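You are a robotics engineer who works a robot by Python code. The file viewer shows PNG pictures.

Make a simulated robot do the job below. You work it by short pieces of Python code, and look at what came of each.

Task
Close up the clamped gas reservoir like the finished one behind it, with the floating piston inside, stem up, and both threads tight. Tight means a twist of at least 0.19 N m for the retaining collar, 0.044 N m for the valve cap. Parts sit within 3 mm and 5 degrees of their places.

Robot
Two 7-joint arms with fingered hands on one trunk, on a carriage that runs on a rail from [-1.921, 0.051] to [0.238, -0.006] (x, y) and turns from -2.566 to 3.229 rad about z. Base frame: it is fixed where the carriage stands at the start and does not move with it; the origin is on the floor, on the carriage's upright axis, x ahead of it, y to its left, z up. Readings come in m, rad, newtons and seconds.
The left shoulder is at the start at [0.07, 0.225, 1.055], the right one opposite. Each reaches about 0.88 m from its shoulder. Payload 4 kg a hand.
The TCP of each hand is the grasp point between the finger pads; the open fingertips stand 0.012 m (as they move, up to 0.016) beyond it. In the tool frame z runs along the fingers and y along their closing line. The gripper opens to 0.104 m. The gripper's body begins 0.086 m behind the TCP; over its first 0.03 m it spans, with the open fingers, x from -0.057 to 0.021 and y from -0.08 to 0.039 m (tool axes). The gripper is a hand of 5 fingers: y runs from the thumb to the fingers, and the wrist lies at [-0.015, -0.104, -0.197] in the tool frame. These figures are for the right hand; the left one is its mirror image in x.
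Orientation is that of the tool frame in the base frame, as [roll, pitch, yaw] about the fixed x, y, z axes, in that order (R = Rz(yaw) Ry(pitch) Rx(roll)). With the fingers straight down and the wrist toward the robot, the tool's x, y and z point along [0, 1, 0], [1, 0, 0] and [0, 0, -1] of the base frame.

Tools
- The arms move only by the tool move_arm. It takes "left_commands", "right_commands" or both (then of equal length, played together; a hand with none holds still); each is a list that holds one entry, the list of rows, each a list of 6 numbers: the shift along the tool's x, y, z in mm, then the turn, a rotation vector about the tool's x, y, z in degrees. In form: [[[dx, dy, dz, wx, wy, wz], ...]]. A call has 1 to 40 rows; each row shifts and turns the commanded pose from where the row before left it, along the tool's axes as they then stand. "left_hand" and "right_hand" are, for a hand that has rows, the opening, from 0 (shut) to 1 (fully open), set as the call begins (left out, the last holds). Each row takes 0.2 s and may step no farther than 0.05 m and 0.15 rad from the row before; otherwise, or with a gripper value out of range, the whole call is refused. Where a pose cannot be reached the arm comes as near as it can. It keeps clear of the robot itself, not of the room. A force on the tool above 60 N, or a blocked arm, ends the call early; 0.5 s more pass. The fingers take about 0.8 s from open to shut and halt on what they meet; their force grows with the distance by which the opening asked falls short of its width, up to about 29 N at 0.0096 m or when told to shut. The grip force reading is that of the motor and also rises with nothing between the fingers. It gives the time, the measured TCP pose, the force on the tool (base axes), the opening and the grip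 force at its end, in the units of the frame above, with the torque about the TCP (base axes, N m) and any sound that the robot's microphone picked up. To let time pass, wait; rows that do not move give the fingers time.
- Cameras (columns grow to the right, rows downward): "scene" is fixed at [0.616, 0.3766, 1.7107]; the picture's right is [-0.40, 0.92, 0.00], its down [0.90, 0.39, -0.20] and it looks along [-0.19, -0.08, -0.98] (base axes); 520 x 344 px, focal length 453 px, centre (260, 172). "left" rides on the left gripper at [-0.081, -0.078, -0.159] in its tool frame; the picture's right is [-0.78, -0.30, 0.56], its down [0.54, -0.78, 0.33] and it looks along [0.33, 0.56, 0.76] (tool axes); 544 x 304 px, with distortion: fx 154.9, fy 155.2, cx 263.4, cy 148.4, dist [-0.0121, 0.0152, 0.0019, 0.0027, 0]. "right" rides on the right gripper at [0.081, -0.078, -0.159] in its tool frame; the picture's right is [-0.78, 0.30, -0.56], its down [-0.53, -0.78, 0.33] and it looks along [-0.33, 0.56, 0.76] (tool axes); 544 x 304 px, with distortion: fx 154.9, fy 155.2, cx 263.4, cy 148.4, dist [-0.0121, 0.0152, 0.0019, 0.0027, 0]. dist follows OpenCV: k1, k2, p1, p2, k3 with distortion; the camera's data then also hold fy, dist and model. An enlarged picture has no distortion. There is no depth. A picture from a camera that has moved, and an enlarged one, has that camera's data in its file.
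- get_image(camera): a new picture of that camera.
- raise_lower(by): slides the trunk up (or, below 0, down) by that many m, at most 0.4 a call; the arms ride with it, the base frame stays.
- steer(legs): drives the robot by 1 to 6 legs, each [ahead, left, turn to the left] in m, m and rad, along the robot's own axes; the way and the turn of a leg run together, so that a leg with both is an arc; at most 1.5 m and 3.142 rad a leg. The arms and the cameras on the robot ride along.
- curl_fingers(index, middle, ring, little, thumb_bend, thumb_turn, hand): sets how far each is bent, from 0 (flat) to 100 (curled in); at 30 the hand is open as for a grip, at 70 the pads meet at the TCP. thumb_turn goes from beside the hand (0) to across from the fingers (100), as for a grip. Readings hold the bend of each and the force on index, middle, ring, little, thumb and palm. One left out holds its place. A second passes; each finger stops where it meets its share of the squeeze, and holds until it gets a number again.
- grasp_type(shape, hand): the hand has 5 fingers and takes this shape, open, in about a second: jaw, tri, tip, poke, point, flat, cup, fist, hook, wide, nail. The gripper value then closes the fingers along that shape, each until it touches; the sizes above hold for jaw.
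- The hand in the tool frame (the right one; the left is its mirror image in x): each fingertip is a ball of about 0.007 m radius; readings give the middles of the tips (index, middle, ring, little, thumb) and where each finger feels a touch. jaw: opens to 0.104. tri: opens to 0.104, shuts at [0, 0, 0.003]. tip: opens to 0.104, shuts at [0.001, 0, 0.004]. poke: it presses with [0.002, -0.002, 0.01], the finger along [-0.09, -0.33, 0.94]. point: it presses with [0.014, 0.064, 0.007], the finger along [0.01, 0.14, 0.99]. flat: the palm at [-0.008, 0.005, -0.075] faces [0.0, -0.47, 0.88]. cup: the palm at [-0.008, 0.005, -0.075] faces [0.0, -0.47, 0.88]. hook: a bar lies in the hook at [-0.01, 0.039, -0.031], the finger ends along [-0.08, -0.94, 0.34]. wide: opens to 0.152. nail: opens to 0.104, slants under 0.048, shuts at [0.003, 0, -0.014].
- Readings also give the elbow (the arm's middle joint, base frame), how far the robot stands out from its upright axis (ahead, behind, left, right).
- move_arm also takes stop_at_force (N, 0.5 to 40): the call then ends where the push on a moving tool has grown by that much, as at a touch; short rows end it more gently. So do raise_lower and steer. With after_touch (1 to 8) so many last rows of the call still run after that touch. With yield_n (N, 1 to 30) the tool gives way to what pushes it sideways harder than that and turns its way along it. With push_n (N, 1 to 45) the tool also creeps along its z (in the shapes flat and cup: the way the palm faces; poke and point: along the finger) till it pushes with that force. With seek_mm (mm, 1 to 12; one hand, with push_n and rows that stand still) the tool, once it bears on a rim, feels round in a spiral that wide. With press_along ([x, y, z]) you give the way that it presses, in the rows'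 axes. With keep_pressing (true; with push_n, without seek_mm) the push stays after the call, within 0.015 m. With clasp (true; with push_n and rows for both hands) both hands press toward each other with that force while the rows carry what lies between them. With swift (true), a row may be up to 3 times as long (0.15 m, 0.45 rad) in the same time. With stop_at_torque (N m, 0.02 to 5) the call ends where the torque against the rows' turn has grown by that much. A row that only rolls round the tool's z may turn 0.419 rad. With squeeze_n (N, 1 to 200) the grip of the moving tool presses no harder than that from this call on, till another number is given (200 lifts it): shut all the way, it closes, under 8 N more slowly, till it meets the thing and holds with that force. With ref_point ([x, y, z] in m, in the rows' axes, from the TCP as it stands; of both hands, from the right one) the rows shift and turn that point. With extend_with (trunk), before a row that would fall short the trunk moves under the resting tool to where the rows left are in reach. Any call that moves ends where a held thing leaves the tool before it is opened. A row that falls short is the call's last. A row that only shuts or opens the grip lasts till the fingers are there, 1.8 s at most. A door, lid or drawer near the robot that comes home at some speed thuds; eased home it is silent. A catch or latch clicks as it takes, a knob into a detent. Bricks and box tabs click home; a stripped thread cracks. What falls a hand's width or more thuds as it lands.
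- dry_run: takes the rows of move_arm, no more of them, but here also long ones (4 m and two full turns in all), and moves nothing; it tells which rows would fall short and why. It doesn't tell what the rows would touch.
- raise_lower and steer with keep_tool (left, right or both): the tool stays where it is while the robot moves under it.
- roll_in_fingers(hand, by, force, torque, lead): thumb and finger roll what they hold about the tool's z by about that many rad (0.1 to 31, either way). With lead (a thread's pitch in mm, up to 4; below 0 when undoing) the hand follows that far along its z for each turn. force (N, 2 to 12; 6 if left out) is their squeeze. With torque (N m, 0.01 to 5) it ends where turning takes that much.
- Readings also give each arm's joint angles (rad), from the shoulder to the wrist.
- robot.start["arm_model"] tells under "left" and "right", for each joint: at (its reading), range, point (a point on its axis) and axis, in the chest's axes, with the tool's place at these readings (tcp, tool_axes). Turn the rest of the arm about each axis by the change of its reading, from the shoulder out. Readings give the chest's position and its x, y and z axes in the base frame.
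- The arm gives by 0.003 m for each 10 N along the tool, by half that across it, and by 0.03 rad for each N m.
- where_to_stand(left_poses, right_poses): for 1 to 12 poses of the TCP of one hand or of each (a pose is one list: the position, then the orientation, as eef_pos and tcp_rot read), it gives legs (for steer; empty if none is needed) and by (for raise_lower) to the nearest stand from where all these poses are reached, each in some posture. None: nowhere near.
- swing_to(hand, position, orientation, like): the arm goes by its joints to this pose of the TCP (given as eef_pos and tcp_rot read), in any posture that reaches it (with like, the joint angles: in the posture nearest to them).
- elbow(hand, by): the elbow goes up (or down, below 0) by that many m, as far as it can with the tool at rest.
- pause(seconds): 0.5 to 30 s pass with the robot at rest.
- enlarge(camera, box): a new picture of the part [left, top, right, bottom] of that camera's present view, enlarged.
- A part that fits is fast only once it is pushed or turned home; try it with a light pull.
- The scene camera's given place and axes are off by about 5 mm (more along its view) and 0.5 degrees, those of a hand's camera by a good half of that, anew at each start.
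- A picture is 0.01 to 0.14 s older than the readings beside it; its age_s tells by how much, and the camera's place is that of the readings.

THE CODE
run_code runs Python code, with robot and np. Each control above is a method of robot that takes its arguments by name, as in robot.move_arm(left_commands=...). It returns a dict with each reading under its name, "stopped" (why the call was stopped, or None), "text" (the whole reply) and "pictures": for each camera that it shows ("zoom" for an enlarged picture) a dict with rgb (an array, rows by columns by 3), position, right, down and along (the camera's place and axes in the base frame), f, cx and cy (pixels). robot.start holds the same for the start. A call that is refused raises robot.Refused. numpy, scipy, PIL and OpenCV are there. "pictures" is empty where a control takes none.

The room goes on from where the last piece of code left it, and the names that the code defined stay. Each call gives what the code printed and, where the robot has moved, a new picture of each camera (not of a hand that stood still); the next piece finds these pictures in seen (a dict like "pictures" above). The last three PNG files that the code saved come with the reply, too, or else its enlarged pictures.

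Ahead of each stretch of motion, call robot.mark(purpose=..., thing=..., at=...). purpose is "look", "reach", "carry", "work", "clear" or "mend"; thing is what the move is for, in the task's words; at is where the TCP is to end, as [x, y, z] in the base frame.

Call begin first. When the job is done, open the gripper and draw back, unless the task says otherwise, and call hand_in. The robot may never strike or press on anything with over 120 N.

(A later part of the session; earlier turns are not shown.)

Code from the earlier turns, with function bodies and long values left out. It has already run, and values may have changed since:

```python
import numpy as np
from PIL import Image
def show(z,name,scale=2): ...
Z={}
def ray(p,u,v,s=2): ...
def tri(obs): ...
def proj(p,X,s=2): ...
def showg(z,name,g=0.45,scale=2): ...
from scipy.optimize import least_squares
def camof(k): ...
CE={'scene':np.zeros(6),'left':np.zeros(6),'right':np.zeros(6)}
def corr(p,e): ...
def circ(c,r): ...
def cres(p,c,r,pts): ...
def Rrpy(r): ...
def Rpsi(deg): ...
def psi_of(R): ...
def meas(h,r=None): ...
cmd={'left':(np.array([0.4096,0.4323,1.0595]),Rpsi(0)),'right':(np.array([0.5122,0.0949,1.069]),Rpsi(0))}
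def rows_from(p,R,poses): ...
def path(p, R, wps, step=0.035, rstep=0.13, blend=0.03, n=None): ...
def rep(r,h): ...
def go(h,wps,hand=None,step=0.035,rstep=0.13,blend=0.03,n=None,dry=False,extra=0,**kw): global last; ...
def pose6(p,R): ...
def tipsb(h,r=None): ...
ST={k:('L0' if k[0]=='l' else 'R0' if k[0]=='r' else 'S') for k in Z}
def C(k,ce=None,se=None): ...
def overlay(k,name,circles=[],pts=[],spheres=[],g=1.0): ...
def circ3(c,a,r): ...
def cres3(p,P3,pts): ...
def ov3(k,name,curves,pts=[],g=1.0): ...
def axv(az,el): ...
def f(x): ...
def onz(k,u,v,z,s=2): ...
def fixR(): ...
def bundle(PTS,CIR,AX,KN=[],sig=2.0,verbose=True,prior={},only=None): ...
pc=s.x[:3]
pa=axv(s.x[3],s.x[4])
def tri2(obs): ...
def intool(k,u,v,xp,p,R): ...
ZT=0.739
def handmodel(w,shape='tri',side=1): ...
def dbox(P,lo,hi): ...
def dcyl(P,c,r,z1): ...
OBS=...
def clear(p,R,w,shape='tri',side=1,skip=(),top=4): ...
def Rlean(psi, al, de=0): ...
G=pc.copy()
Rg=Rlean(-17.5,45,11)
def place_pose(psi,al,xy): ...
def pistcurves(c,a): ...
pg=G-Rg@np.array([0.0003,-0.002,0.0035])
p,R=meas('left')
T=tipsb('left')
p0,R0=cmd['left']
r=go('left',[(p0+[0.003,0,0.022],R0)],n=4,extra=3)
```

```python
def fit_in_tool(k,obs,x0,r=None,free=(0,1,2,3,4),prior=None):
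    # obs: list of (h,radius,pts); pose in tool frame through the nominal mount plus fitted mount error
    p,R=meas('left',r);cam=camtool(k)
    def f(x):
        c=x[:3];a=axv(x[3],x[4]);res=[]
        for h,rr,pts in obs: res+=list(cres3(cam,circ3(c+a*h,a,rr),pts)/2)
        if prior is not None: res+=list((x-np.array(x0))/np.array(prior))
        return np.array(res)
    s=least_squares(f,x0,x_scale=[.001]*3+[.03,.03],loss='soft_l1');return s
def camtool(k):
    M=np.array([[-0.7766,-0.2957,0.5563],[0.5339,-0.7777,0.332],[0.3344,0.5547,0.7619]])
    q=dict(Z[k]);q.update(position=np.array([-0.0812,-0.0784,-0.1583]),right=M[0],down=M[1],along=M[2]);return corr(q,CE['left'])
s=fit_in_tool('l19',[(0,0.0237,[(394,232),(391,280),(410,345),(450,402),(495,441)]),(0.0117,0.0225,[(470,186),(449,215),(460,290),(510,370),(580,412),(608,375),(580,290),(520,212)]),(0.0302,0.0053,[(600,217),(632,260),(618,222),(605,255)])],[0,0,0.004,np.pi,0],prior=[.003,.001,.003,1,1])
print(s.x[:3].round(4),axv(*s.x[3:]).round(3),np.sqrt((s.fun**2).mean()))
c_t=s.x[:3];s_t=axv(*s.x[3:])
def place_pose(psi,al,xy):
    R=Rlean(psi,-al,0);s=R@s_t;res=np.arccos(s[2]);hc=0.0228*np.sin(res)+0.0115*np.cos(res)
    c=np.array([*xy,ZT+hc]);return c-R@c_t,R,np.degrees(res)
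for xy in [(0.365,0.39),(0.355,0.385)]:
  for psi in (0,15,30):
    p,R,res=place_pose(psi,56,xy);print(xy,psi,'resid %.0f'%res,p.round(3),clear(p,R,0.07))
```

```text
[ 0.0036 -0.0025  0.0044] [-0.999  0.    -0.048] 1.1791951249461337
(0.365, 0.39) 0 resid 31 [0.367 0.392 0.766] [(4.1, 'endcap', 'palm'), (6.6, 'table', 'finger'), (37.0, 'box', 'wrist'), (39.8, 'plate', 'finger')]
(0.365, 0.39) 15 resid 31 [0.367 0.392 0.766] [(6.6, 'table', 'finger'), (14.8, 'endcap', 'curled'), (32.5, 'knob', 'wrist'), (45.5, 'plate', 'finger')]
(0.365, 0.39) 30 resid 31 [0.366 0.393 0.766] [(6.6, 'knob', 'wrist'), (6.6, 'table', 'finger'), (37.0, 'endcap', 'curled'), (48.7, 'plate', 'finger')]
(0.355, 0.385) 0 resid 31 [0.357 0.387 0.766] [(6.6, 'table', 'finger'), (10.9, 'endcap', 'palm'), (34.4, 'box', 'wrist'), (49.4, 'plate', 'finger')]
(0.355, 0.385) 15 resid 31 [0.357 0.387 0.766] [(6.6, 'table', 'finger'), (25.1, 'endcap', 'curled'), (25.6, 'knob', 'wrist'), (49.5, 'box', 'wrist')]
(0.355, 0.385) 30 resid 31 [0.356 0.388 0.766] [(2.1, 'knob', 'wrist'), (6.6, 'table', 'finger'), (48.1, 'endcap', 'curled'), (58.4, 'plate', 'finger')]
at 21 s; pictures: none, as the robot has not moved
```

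```python
pp,Rp,res=place_pose(12,56,(0.355,0.387))
wps=[([0.63,0.422,0.875],Rlean(-15,36,8)),([0.585,0.41,0.925],Rlean(-8,20,4)),([0.44,0.395,0.922],Rlean(4,-14,0)),([0.368,0.39,0.865],Rlean(10,-42,0)),(pp+[0,0,0.018],Rp)]
for p,R in path(*cmd['left'],wps,step=0.028,rstep=0.1): print(p.round(3),clear(p,R,0.047,top=2),round(min(float(fn((p+R@c_t)[None])[0]) for fn in OBS.values())*1000-31))
r=go('left',wps+[(pp,Rp)],dry=True,step=0.028,rstep=0.1)
```

```text
[0.632 0.427 0.801] [(28.3, 'jawE', 'thumb'), (35.0, 'tube', 'thumb')] 31
[0.631 0.425 0.829] [(34.6, 'tube', 'thumb'), (45.3, 'jawE', 'thumb')] 46
[0.63  0.423 0.855] [(35.1, 'tube', 'thumb'), (63.5, 'jawE', 'thumb')] 52
[0.623 0.421 0.878] [(39.0, 'tube', 'thumb'), (79.8, 'jawE', 'thumb')] 46
[0.611 0.417 0.896] [(39.2, 'tube', 'thumb'), (92.5, 'jawE', 'thumb')] 41
[0.596 0.413 0.911] [(42.5, 'tube', 'thumb'), (105.3, 'jawE', 'thumb')] 37
[0.579 0.41  0.921] [(47.0, 'tube', 'thumb'), (114.4, 'jawE', 'thumb')] 34
[0.558 0.407 0.924] [(48.7, 'tube', 'thumb'), (116.0, 'jawE', 'finger')] 29
[0.536 0.405 0.924] [(47.8, 'tube', 'thumb'), (113.6, 'jawE', 'finger')] 26
[0.514 0.403 0.924] [(46.4, 'tube', 'finger'), (114.1, 'jawE', 'finger')] 25
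[0.491 0.4   0.923] [(44.9, 'tube', 'finger'), (115.1, 'jawE', 'finger')] 27
[0.469 0.398 0.923] [(43.9, 'tube', 'finger'), (111.9, 'jawW', 'finger')] 33
[0.448 0.396 0.92 ] [(45.3, 'tube', 'finger'), (108.7, 'jawW', 'finger')] 44
[0.431 0.394 0.914] [(48.0, 'tube', 'finger'), (102.5, 'jawW', 'finger')] 52
[0.416 0.393 0.903] [(51.8, 'tube', 'finger'), (94.7, 'jawW', 'finger')] 60
[0.402 0.392 0.892] [(56.9, 'tube', 'finger'), (89.2, 'jawW', 'finger')] 69
[0.388 0.391 0.881] [(64.7, 'tube', 'finger'), (87.0, 'jawW', 'finger')] 81
[0.375 0.391 0.868] [(72.1, 'tube', 'finger'), (86.2, 'jawW', 'finger')] 92
[0.367 0.39  0.849] [(66.8, 'box', 'wrist'), (78.3, 'tube', 'finger')] 73
[0.362 0.39  0.823] [(53.4, 'box', 'wrist'), (61.7, 'endcap', 'curled')] 48
[0.359 0.389 0.796] [(36.7, 'table', 'finger'), (39.3, 'endcap', 'curled')] 21
[0.357 0.389 0.784] [(24.6, 'table', 'finger'), (29.9, 'endcap', 'curled')] 9
every row is in reach
left fingertips at the last pose, as now bent (base frame): [[0.385, 0.387, 0.77], [0.384, 0.396, 0.756], [0.337, 0.455, 0.78], [0.334, 0.465, 0.774], [0.329, 0.381, 0.763]]
at 21 s; pictures: scene
```

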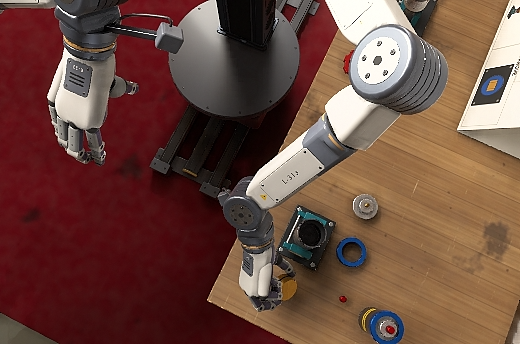

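```python
robot.mark(purpose='mend',thing='floating piston',at=[float(v) for v in pp])
r=go('left',wps[:4]+[(pp+[0.004,0.001,0.06],Rlean(11,-50,0))],step=0.028,rstep=0.1)
print(r['left_elbow'],r['left_fingertips'])
Z['s20']=show(robot.enlarge(camera='scene',box=[280,30,500,240]),'s20.png');ST['s20']='S'
```

```text
t 24.7 stopped stopped in row 18 (left hand): the arm was blocked (upper arm on something outside); the commanded pose is now the measured one left pos [0.3973 0.3954 0.8874] psi 7.9 z [ 0.079 -0.503 -0.861] cmd-meas [-36.2  -5.2 -61.3]
  F [0.0, -0.6, -1.3] T [-0.02, -0.02, 0.0] open 0.0404 grip 12.0 ff [5.0, 5.7, 0.0, 0.0, 10.7, 0.0] q [-0.349, 0.895, 0.845, 2.197, 1.459, -1.431, 0.487]
   left_touch : [[-0.0057, 0.0233, 0.0032], [0.0081, 0.0222, 0.0044], None, None, [0.0, -0.0242, 0.0024]]
   left joints allow a turn about the tool's z of : [3.316, -3.142]
   the left upper arm leant on something, up to 40 N : 
   stops so far : 1
   stopped in row 18 (left hand) : the arm was blocked (upper arm on something outside); the commanded pose is now the measured one
[0.0131, 0.5002, 0.861] [[-0.0089, 0.0271, 0.0042], [0.0084, 0.0275, 0.004], [0.0253, -0.0044, -0.0659], [0.0375, -0.0058, -0.0697], [-0.0003, -0.0288, 0.003]]
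at 25 s; pictures: scene, left, s20.png
```

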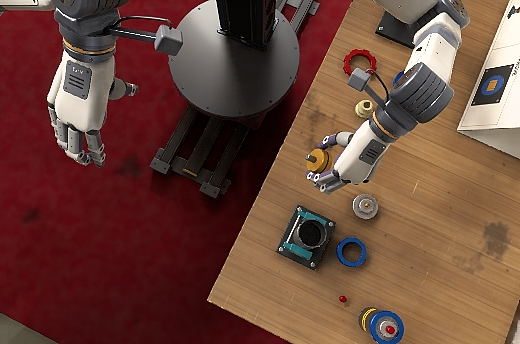

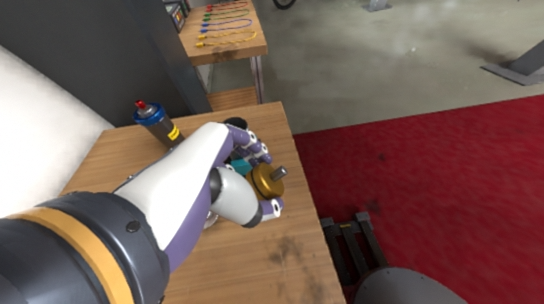

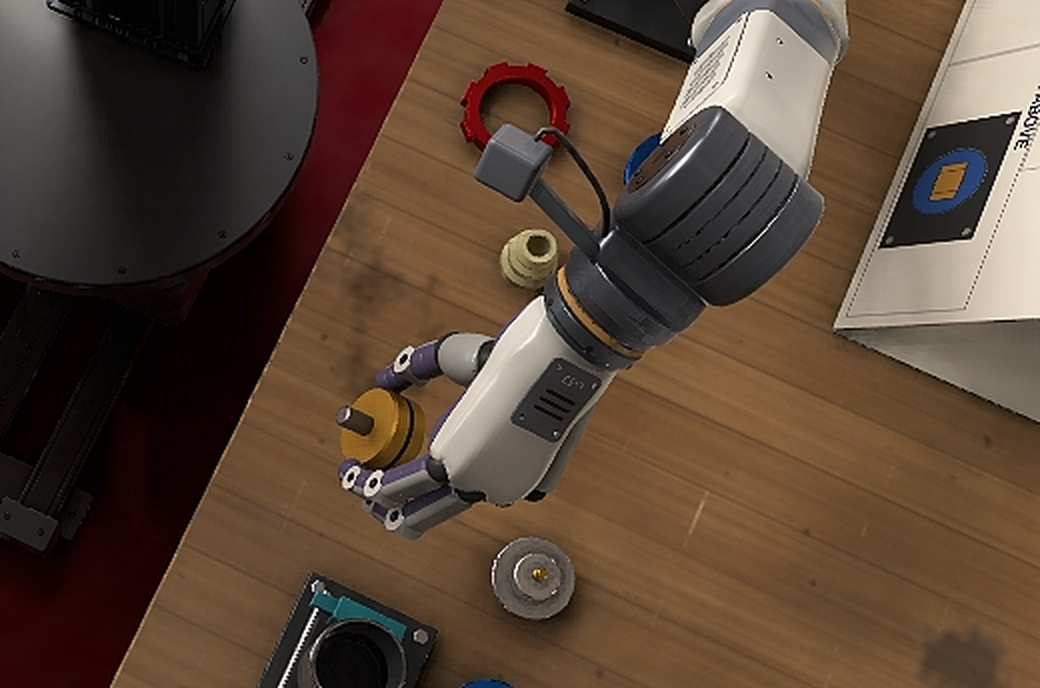

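```python
robot.mark(purpose='mend',thing='floating piston',at=[float(v) for v in meas('left')[0]])
r=robot.elbow(hand='left',by=0.25);last=r;rep(r,'left');print(r['left_elbow'],r['chest position'])
Z['s21']=show(robot.enlarge(camera='scene',box=[330,0,520,125]),'s21.png');ST['s21']='S'
g=robot.get_image(camera='left')
```

```text
t 25.5 stopped stopped (left hand): the arm was blocked (upper arm on something outside); the commanded pose is now the measured one left pos [0.397 0.395 0.889] psi 7.9 z [ 0.079 -0.502 -0.861] cmd-meas [ 0.3  0.4 -1.6]
  F [1.0, -0.7, -0.5] T [0.0, -0.03, 0.0] open 0.0404 grip 12.8 ff [5.0, 5.7, 0.1, 0.1, 10.8, 0.0] q [-0.356, 0.906, 0.848, 2.196, 1.466, -1.426, 0.489]
   left_touch : [[-0.0062, 0.0229, 0.004], [0.0081, 0.0228, 0.0035], None, None, [0.0, -0.0243, 0.0029]]
   left hand out of reach, approached as far as the arm can : row 1
   the left upper arm leant on something, up to 44 N : 
   hardest press of base, trunk or arm so far : 36 N
   stops so far : 2
   stopped (left hand) : the arm was blocked (upper arm on something outside); the commanded pose is now the measured one
[0.0101, 0.5036, 0.8628] [0.0028, 0.0001, 1.054]
at 25 s; hardest press of base, trunk or arm so far: 36 N; pictures: scene, s21.png
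```

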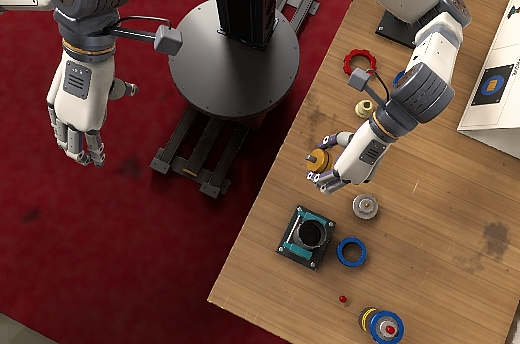

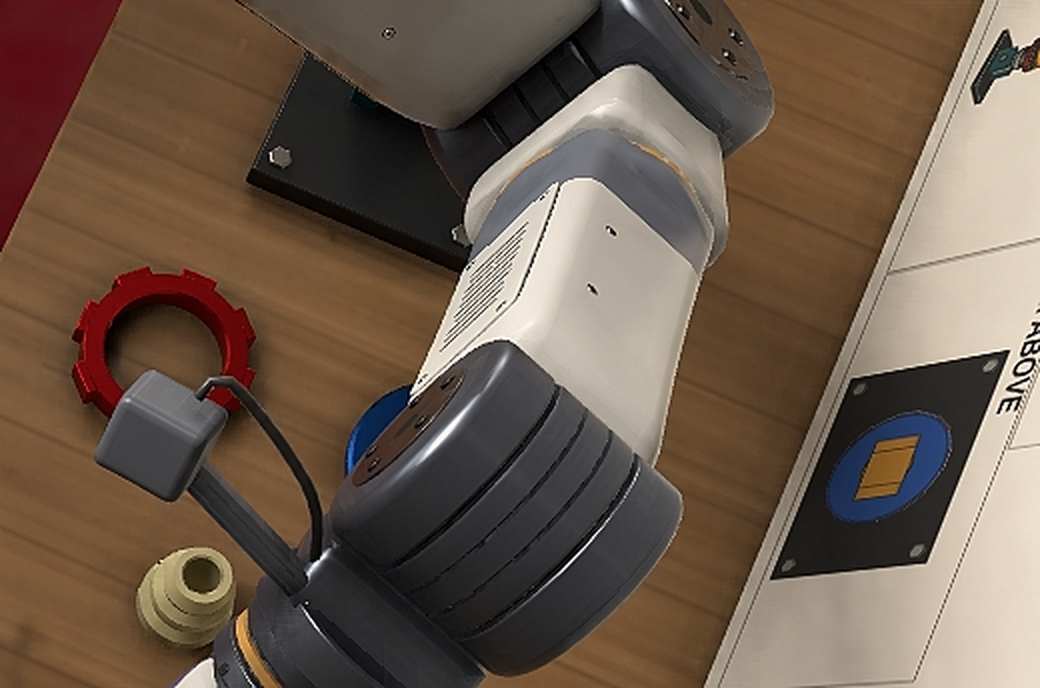

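```python
import os,glob
fs=sorted(os.listdir('.'));print(fs)
print(r['text'])
```

```text
['.link', '.mark', '.new', '.shown', 'l1.png', 'l10.png', 'l11.png', 'l12.png', 'l13.png', 'l14.png', 'l15.png', 'l16.png', 'l17.png', 'l18.png', 'l19.png', 'l2.png', 'l3.png', 'l4.png', 'l5.png', 'l6.png', 'l7.png', 'l8.png', 'l9.png', 'now.json', 'o1.png', 'o2.png', 'o_l10.png', 'o_l11.png', 'o_l14.png', 'o_l5.png', 'o_l7.png', 'o_l8.png', 'o_l9.png', 'o_r12.png', 'o_r5.png', 'o_r6.png', 'o_r7.png', 'o_r8.png', 'o_r9.png', 'o_s5.png', 'pics', 'printed.txt', 'r1.png', 'r12.png', 'r13.png', 'r2.png', 'r3.png', 'r4.png', 'r5.png', 'r6.png', 'r7.png', 'r8.png', 'r9.png', 's1.png', 's13.png', 's16.png', 's17.png', 's18.png', 's19.png', 's2.png', 's20.png', 's21.png', 's3.png', 's4.png', 's5.png', 'sh.png']
clock: 25.5
left_eef_pos: [0.397, 0.395, 0.889]
left_tcp_rot: [3.129, 0.533, 1.702]
left_ft_force: [1.0, -0.7, -0.5]
left_wrist_torque: [0.0, -0.03, 0.0]
left_opening: 0.0404
left_grasp_force: 12.8
left_shape: tri
left_bend: [55.0, 54.0, 100.0, 100.0, 55.0, 100.0]
left_finger forces: [5.0, 5.7, 0.1, 0.1, 10.8, 0.0]
left_fingertips: [[-0.0089, 0.0271, 0.0042], [0.0084, 0.0275, 0.004], [0.0253, -0.0044, -0.0659], [0.0375, -0.0058, -0.0697], [-0.0003, -0.0288, 0.003]]
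left_touch: [[-0.0062, 0.0229, 0.004], [0.0081, 0.0228, 0.0035], -, -, [0.0, -0.0243, 0.0029]]
left_joint angles: [-0.356, 0.906, 0.848, 2.196, 1.466, -1.426, 0.489]
left_elbow: [0.0101, 0.5036, 0.8628]
left hand out of reach, approached as far as the arm can: row 1
right_eef_pos: [0.5156, 0.095, 1.0667]
right_tcp_rot: [-3.138, 0.0, 1.571]
right_ft_force: [-0.3, -0.2, 0.5]
right_wrist_torque: [0.01, -0.01, 0.0]
right_opening: 0.1034
right_grasp_force: 0.1
right_shape: jaw
right_bend: [30.0, 30.0, 30.0, 30.0, 30.0, 97.0]
right_finger forces: [0.0, 0.1, 0.0, 0.0, 0.0, 0.0]
right_fingertips: [[0.0058, 0.0579, 0.0035], [-0.0115, 0.0586, 0.0048], [-0.028, 0.0597, 0.0002], [-0.0424, 0.0566, -0.0193], [-0.0003, -0.0588, 0.0024]]
right_joint angles: [1.696, -0.028, -1.054, 1.541, 0.972, -2.011, 1.29]
right_elbow: [0.4062, -0.1967, 1.1078]
the left upper arm leant on something, up to 44 N
trunk travel left (down, up): [-0.55, 0.39]
robot x, y, heading: [0.0007, 0.0007, -0.003]
stands out: [0.591, 2.144, 0.575, 0.288]
chest position: [0.0028, 0.0001, 1.054]
chest axes: [[1.0, 0.0, -0.0025], [0.0, 1.0, 0.0], [0.0025, 0.0, 1.0]]
hardest press of base, trunk or arm so far: 36 N
stops so far: 2
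stopped (left hand): the arm was blocked (upper arm on something outside); the commanded pose is now the measured one
at 25 s; hardest press of base, trunk or arm so far: 36 N; pictures: none, as the robot has not moved
```

```python
fs=sorted(os.listdir('pics'));print([f for f in fs if 'zoom' not in f])
sc=[f for f in fs if 'scene' in f and f.endswith('png')]
ims=[Image.open('pics/'+f).crop((350,0,480,70)).resize((520,280),Image.LANCZOS) for f in sc]
W=Image.new('RGB',(1560,280*((len(ims)+2)//3)))
for i,im in enumerate(ims): W.paste(im,(520*(i%3),280*(i//3)))
W.save('mos.png')
```

```text
['000_left.json', '000_left.png', '000_right.json', '000_right.png', '000_scene.json', '000_scene.png', '001_left.json', '001_left.png', '001_right.json', '001_right.png', '001_scene.json', '001_scene.png', '020_left.json', '020_left.png', '020_right.json', '020_right.png', '020_scene.json', '020_scene.png', '027_left.json', '027_left.png', '027_right.json', '027_right.png', '027_scene.json', '027_scene.png', '030_left.json', '030_left.png', '030_right.json', '030_right.png', '030_scene.json', '030_scene.png', '031_left.json', '031_left.png', '041_left.json', '041_left.png', '041_right.json', '041_right.png', '041_scene.json', '041_scene.png', '047_left.json', '047_left.png', '047_right.json', '047_right.png', '047_scene.json', '047_scene.png', '051_left.json', '051_left.png', '051_right.json', '051_right.png', '051_scene.json', '051_scene.png', '055_left.json', '055_left.png', '055_right.json', '055_right.png', '055_scene.json', '055_scene.png', '068_left.json', '068_left.png', '068_right.json', '068_right.png', '068_scene.json', '068_scene.png', '073_left.json', '073_left.png', '073_right.json', '073_right.png', '073_scene.json', '073_scene.png', '077_left.json', '077_left.png', '077_right.json',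 '077_right.png', '077_scene.json', '077_scene.png', '082_left.json', '082_left.png', '082_right.json', '082_right.png', '082_scene.json', '082_scene.png', '086_left.json', '086_left.png', '086_right.json', '086_right.png', '086_scene.json', '086_scene.png', '088_left.json', '088_left.png', '088_right.json', '088_right.png', '088_scene.json', '088_scene.png', '091_left.json', '091_left.png', '091_right.json', '091_right.png', '091_scene.json', '091_scene.png', '094_left.json', '094_left.png', '095_left.json', '095_left.png', '095_right.json', '095_right.png', '095_scene.json', '095_scene.png']
at 25 s; hardest press of base, trunk or arm so far: 36 N; pictures: mos.png
```

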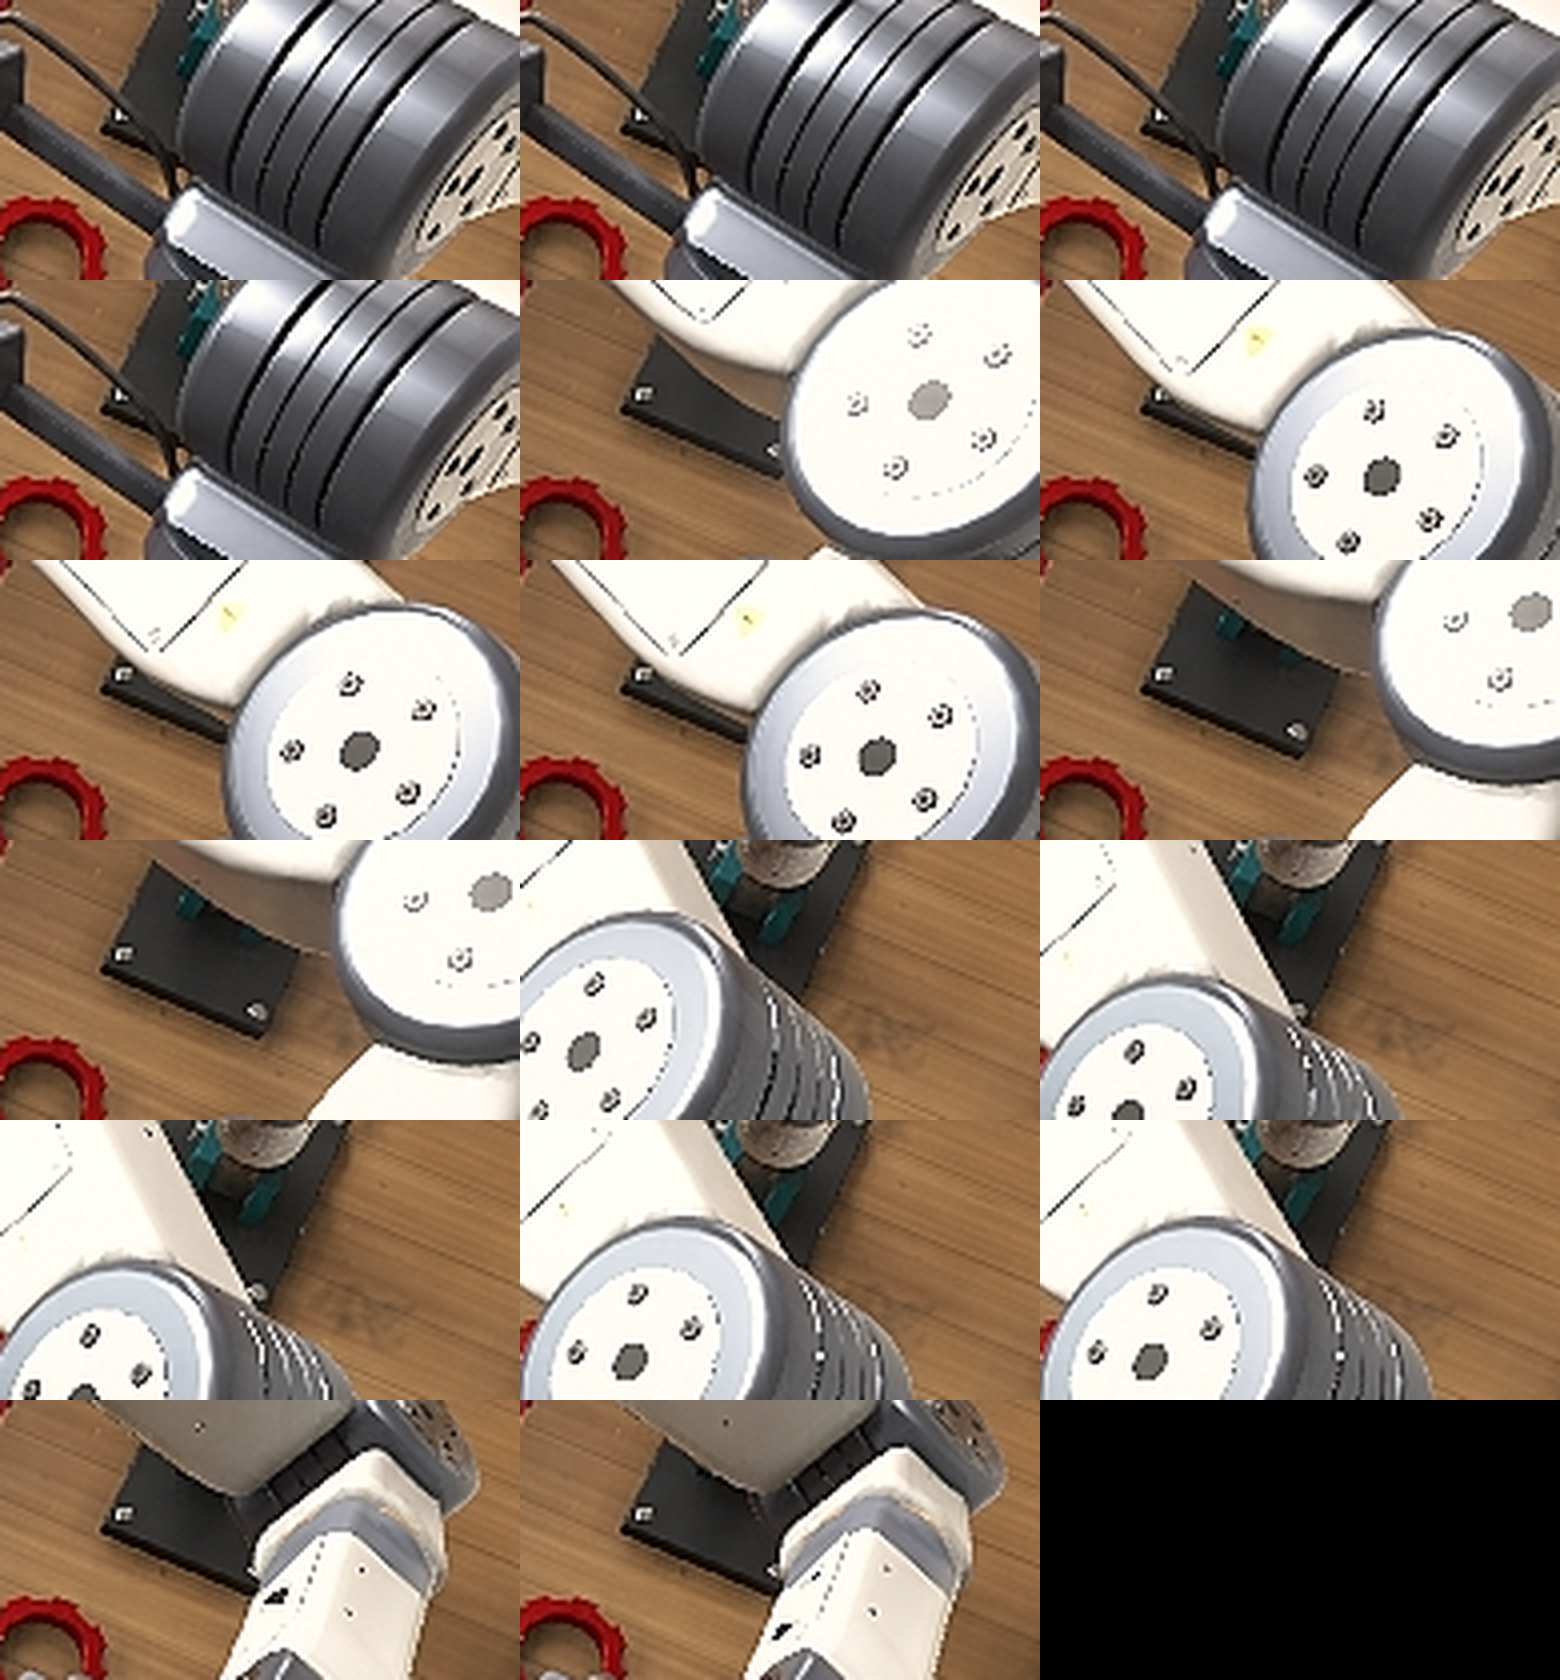

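```python
p,R=meas('left')
print(clear(p+[0.04,0,0],R,0.047), round(min(float(fn((p+[0.04,0,0]+R@c_t)[None])[0]) for fn in OBS.values())*1000-31))
robot.mark(purpose='mend',thing='floating piston',at=[float(p[0]+0.04),float(p[1]),float(p[2])])
r=robot.steer(legs=[[0.04,0,0]]);last=r;rep(r,'left');print(r['left_elbow'],r['chest position'],r['robot x, y, heading'])
```

```text
[(27.3, 'tube', 'finger'), (76.0, 'jawW', 'finger'), (84.8, 'blk', 'finger'), (106.7, 'jawE', 'finger')] 36
t 27.0 stopped None left pos [0.4354 0.3941 0.8904] psi 7.8 z [ 0.082 -0.502 -0.861] cmd-meas [-38.1   1.3  -3. ]
  F [-0.2, 0.1, -0.1] T [0.0, 0.02, 0.02] open 0.0404 grip 11.5 ff [5.1, 5.7, 0.0, 0.1, 10.8, 0.0] q [-0.358, 0.902, 0.848, 2.197, 1.464, -1.422, 0.487]
   left_touch : [[-0.0066, 0.0221, 0.0041], [0.0074, 0.0231, 0.0047], None, None, [-0.0004, -0.024, 0.0031]]
   the left upper arm leant on something, up to 16 N : 
   hardest press of base, trunk or arm so far : 36 N
   stops so far : 2
[0.0529, 0.5014, 0.8639] [0.0399, 0.0001, 1.0551] [0.0404, -0.0012, -0.008]
at 27 s; hardest press of base, trunk or arm so far: 36 N; pictures: scene, right, left
```

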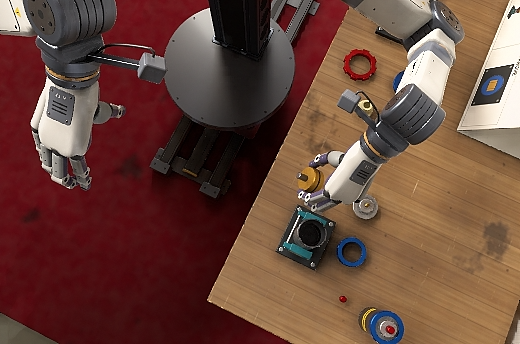

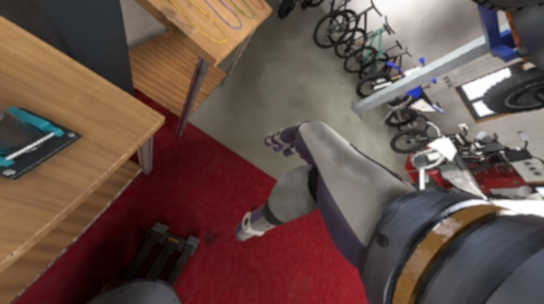

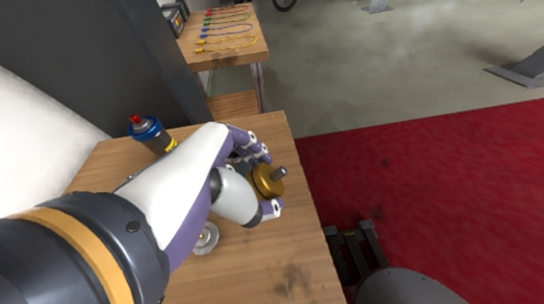

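```python
robot.mark(purpose='mend',thing='floating piston',at=[0.615,0.39,1.14])
r=robot.raise_lower(by=0.25);last=r;rep(r,'left');print(r['left_elbow'],r['chest position'])
if not r['stopped']:
    r=robot.steer(legs=[[0.18,-0.004,0]]);last=r;rep(r,'left');print(r['left_elbow'],r['chest position'],r['robot x, y, heading'],r['right_eef_pos'])
cmd['left']=meas('left');cmd['right']=meas('right')
Z['s22']=show(robot.enlarge(camera='scene',box=[330,0,520,125]),'s22.png');ST['s22']='S'
```

```text
t 30.6 stopped None left pos [0.4369 0.3945 1.1377] psi 7.8 z [ 0.08  -0.502 -0.861] cmd-meas [ -39.6    0.9 -250.3]
  F [-0.3, 0.2, -1.1] T [-0.01, 0.0, -0.01] open 0.0404 grip 11.6 ff [5.0, 5.7, 0.0, 0.1, 10.7, 0.1] q [-0.358, 0.906, 0.85, 2.197, 1.466, -1.422, 0.489]
   left_touch : [[-0.0063, 0.0234, 0.0035], [0.0083, 0.0234, 0.0034], None, None, [-0.0005, -0.0236, 0.0035]]
   hardest press of base, trunk or arm so far : 36 N
   stops so far : 2
[0.0553, 0.4975, 1.115] [0.0403, -0.0004, 1.303]
t 32.9 stopped None left pos [0.6103 0.3878 1.1406] psi 7.8 z [ 0.082 -0.502 -0.861] cmd-meas [-213.     7.6 -253.2]
  F [-0.6, -0.7, -1.1] T [-0.01, 0.05, 0.02] open 0.0404 grip 12.1 ff [5.0, 5.7, 0.0, 0.1, 10.7, 0.0] q [-0.358, 0.906, 0.85, 2.197, 1.466, -1.422, 0.49]
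   left_touch : [[-0.0055, 0.0233, 0.0042], [0.0079, 0.0232, 0.0035], None, None, [-0.0001, -0.0243, 0.0031]]
   hardest press of base, trunk or arm so far : 36 N
   stops so far : 2
[0.2272, 0.4971, 1.1122] [0.2154, -0.0056, 1.3036] [0.2167, -0.0089, -0.005] [0.7276, 0.0886, 1.3181]
at 33 s; hardest press of base, trunk or arm so far: 36 N; pictures: scene, right, left, s22.png
```

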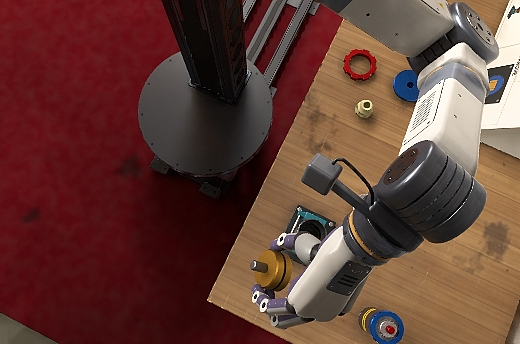

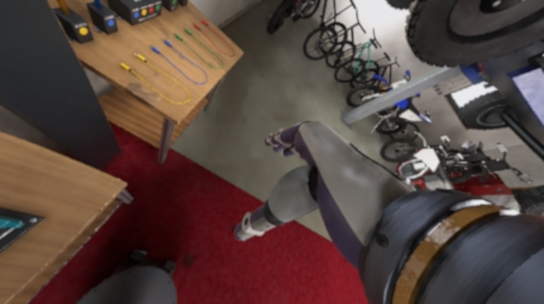

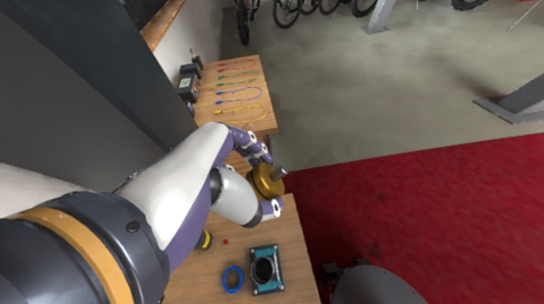

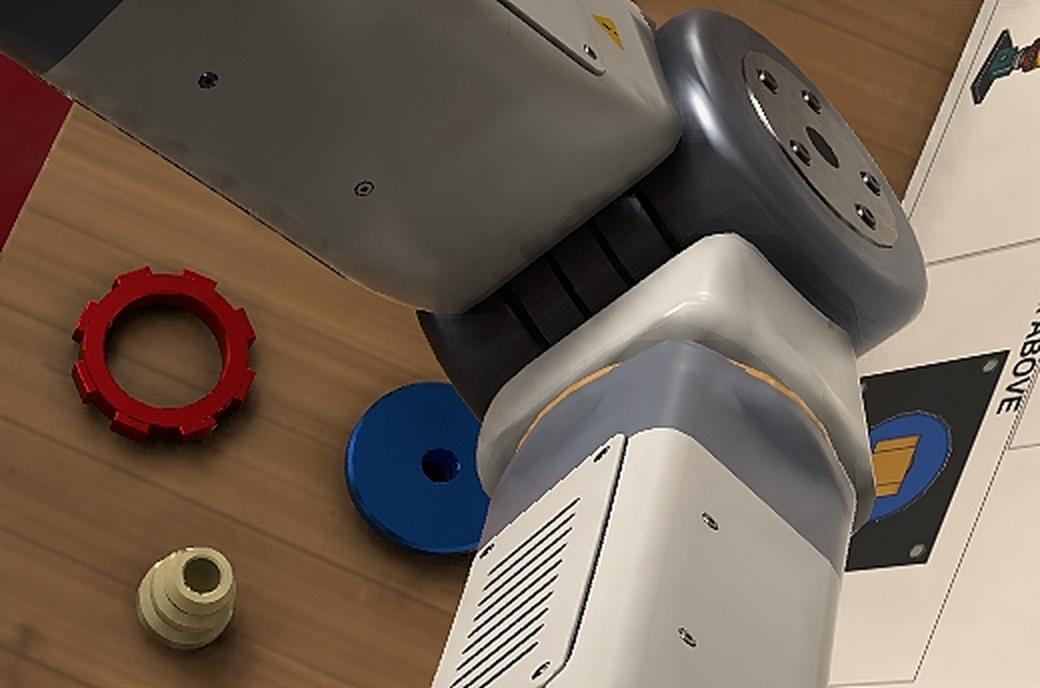

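```python
robot.mark(purpose='mend',thing='floating piston',at=[float(v) for v in pp])
wps=[([0.47,0.39,1.0],Rlean(9,-38,0)),([0.375,0.39,0.90],Rlean(11,-48,0)),(pp+[0.003,0,0.085],Rlean(11,-51,0))]
d=go('left',wps+[(pp,Rp)],dry=True)
r=go('left',wps,step=0.032,rstep=0.1)
print(r['left_elbow'],r['stands out'])
```

```text
every row is in reach
left fingertips at the last pose, as now bent (base frame): [[0.388, 0.387, 0.77], [0.387, 0.397, 0.755], [0.341, 0.456, 0.781], [0.339, 0.465, 0.773], [0.332, 0.381, 0.763]]
t 36.1 stopped None left pos [0.362  0.3906 0.8495] psi 10.9 z [ 0.147 -0.761 -0.632] cmd-meas [-1.9 -1.4  1.6]
  F [-0.2, 0.6, -1.1] T [0.03, 0.0, -0.01] open 0.04 grip 12.0 ff [4.5, 6.5, 0.0, 0.1, 11.1, 0.0] q [-0.731, 0.082, 0.998, 1.702, 1.702, -1.492, -0.656]
   left_touch : [[-0.0056, 0.0227, 0.0042], [0.0082, 0.0232, 0.0037], None, None, [0.0, -0.0247, 0.0034]]
   left joints allow a turn about the tool's z of : [2.443, -3.84]
   hardest press of base, trunk or arm so far : 36 N
   stops so far : 2
[0.0697, 0.263, 1.0453] [0.588, 2.361, 0.59, 0.288]
at 36 s; hardest press of base, trunk or arm so far: 36 N; pictures: scene, left
```

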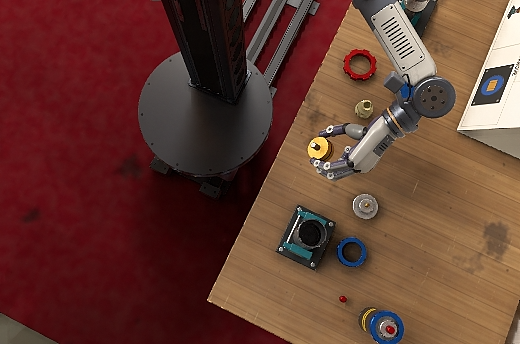

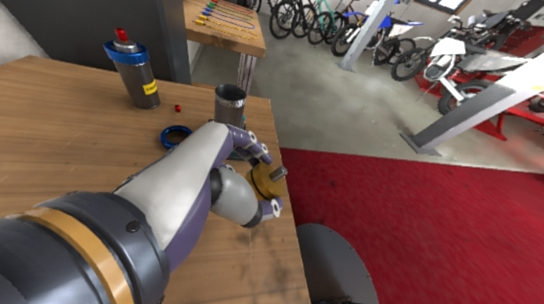

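```python
Z['l23']=show(robot.enlarge(camera='left',box=[225,135,325,225]),'l23.png');ST['l23']='L10'
r=go('left',[(pp+[0,0,0.018],Rp)],step=0.02,rstep=0.06)
print(r['left_elbow'])
if not r['stopped']:
    r=go('left',[(pp+[0,0,-0.004],Rp)],n=8,stop_at_force=2)
    print(r['left_elbow'],pp,r['left_fingertips'])
Z['l24']=show(robot.enlarge(camera='left',box=[225,135,325,225]),'l24.png');ST['l24']='L11'
Z['s24']=show(robot.enlarge(camera='scene',box=[285,95,405,195]),'s24.png');ST['s24']='S'
```

```text
t 37.6 stopped None left pos [0.3617 0.3893 0.7822] psi 12.1 z [ 0.175 -0.811 -0.559] cmd-meas [-4.6 -0.1  1.9]
  F [-0.5, 0.2, -0.2] T [-0.03, -0.01, 0.02] open 0.0406 grip 11.8 ff [4.8, 6.4, 0.0, 0.0, 11.2, 0.1] q [-0.623, 0.122, 0.942, 1.389, 1.712, -1.506, -0.82]
   left_touch : [[-0.0062, 0.0232, 0.0037], [0.0081, 0.023, 0.0031], None, None, [-0.0003, -0.0236, 0.0029]]
   left joints allow a turn about the tool's z of : [1.92, -3.84]
   hardest press of base, trunk or arm so far : 36 N
   stops so far : 2
[0.0988, 0.2759, 1.0237]
t 39.6 stopped stopped in row 8 (left hand): the force on the tool changed by as much as was asked; the commanded pose now lies on the row's line, as far along as the tool got left pos [0.3606 0.3906 0.7663] psi 12.1 z [ 0.174 -0.811 -0.559] cmd-meas [-3.5 -1.4 -4.2]
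  F [0.4, 0.2, -1.3] T [0.02, -0.02, 0.01] open 0.0405 grip 11.9 ff [4.4, 7.1, 0.0, 0.1, 11.0, 0.1] q [-0.6, 0.133, 0.932, 1.326, 1.702, -1.501, -0.862]
   left_touch : [[-0.0057, 0.0235, 0.0041], [0.0072, 0.0235, 0.0041], None, None, [-0.0004, -0.0245, 0.0031]]
   left joints allow a turn about the tool's z of : [1.745, -4.014]
   hardest press of base, trunk or arm so far : 36 N
   stops so far : 2
   stopped in row 8 (left hand) : the force on the tool changed by as much as was asked; the commanded pose now lies on the row's line, as far along as the tool got
[0.1064, 0.2786, 1.0231] [0.35709701 0.38915528 0.7661029 ] [[-0.0089, 0.0271, 0.0042], [0.0083, 0.0263, 0.0039], [0.0253, -0.0044, -0.0659], [0.0375, -0.0058, -0.0697], [0.0005, -0.0293, 0.0026]]
at 40 s; hardest press of base, trunk or arm so far: 36 N; pictures: scene, left, l23.png, l24.png, s24.png
```

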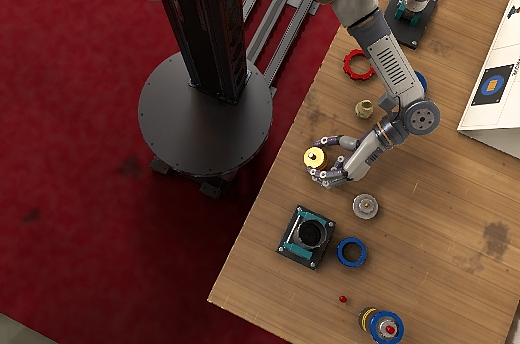

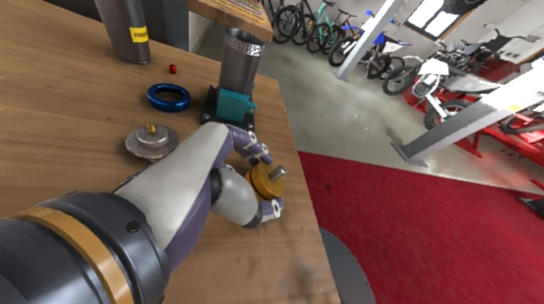

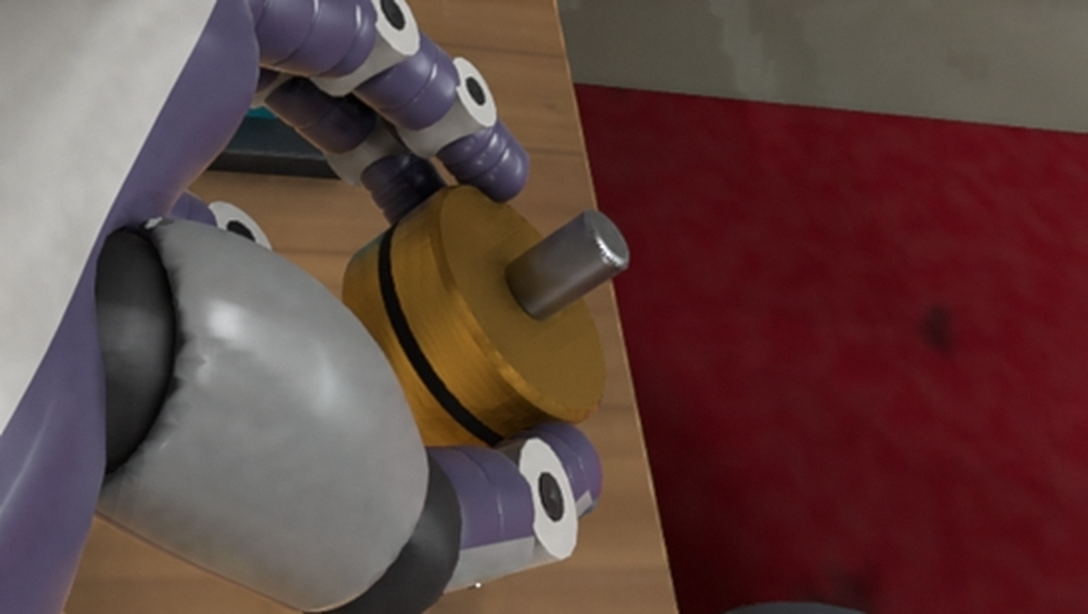

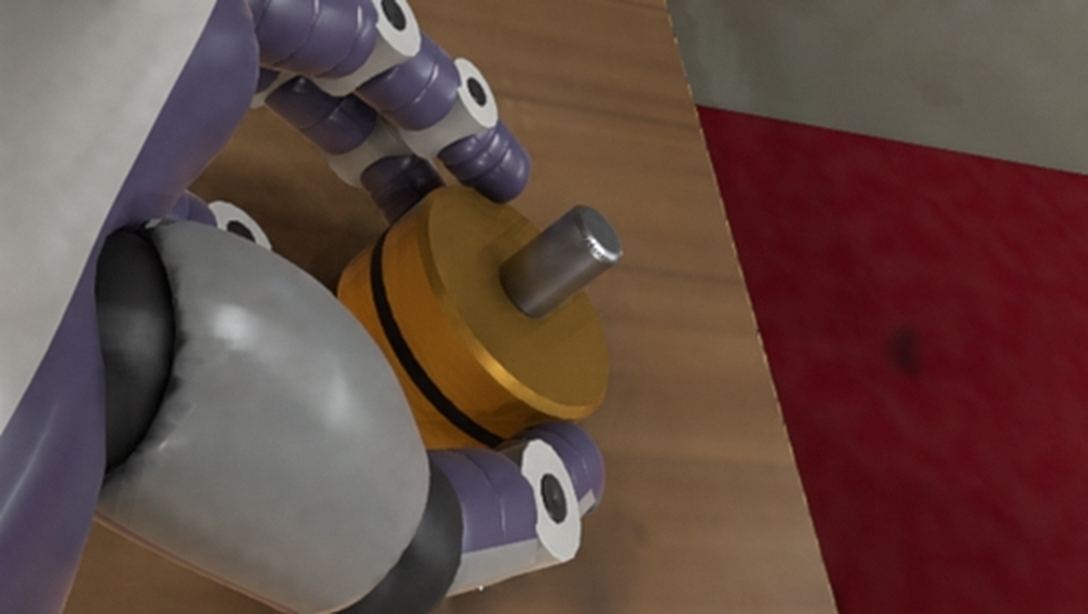

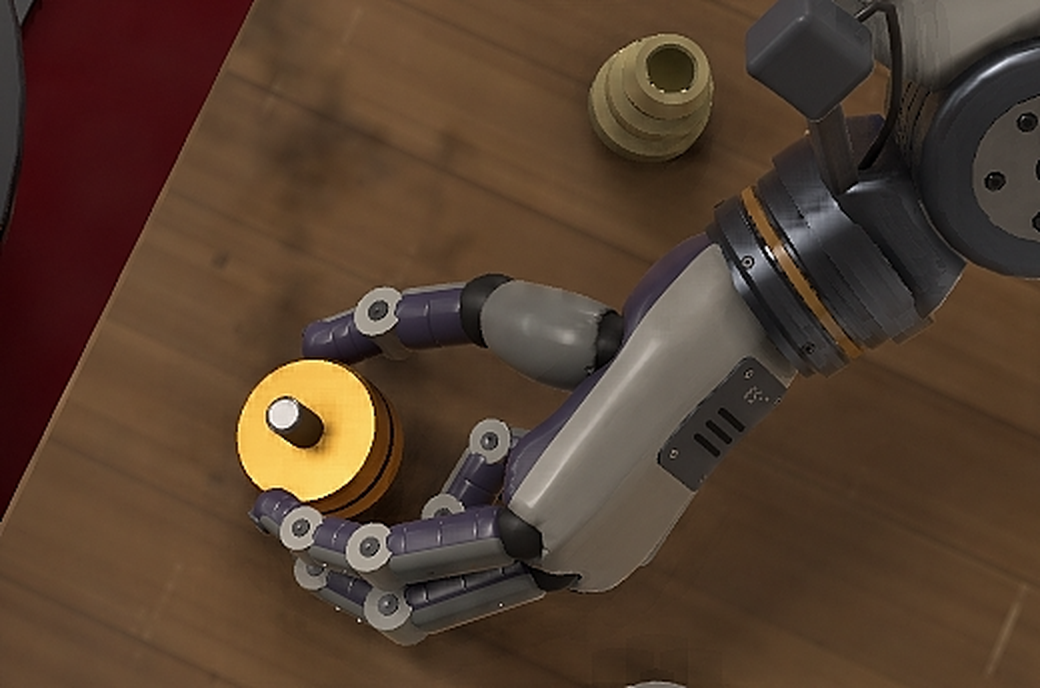

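```python
r=robot.move_arm(left_commands=[[[0]*6]*2],left_hand=0.62);last=r;rep(r,'left')
Z['l25']=show(robot.enlarge(camera='left',box=[225,135,325,225]),'l25.png');ST['l25']='L11'
Z['s25']=show(robot.enlarge(camera='scene',box=[285,125,375,190]),'s25.png');ST['s25']='S'
Z['l26']=show(robot.enlarge(camera='left',box=[110,20,280,170]),'l26.png');ST['l26']='L11'
```

```text
t 41.3 stopped None left pos [0.3605 0.3906 0.7667] psi 12.1 z [ 0.174 -0.81  -0.56 ] cmd-meas [ 0.1  0.  -0.4]
  F [0.0, 0.9, 0.3] T [0.0, -0.01, -0.01] open 0.0648 grip 0.1 ff [0.0, 0.0, 0.0, 0.0, 0.1, 0.2] q [-0.6, 0.133, 0.932, 1.326, 1.703, -1.501, -0.862]
   left_mean force : [0.05, 0.03, -0.55]
   right_mean force : [0.01, -0.01, 0.13]
   left joints allow a turn about the tool's z of : [1.745, -4.014]
   hardest press of base, trunk or arm so far : 36 N
   stops so far : 2
at 41 s; hardest press of base, trunk or arm so far: 36 N; pictures: scene, left, l25.png, s25.png, l26.png
```

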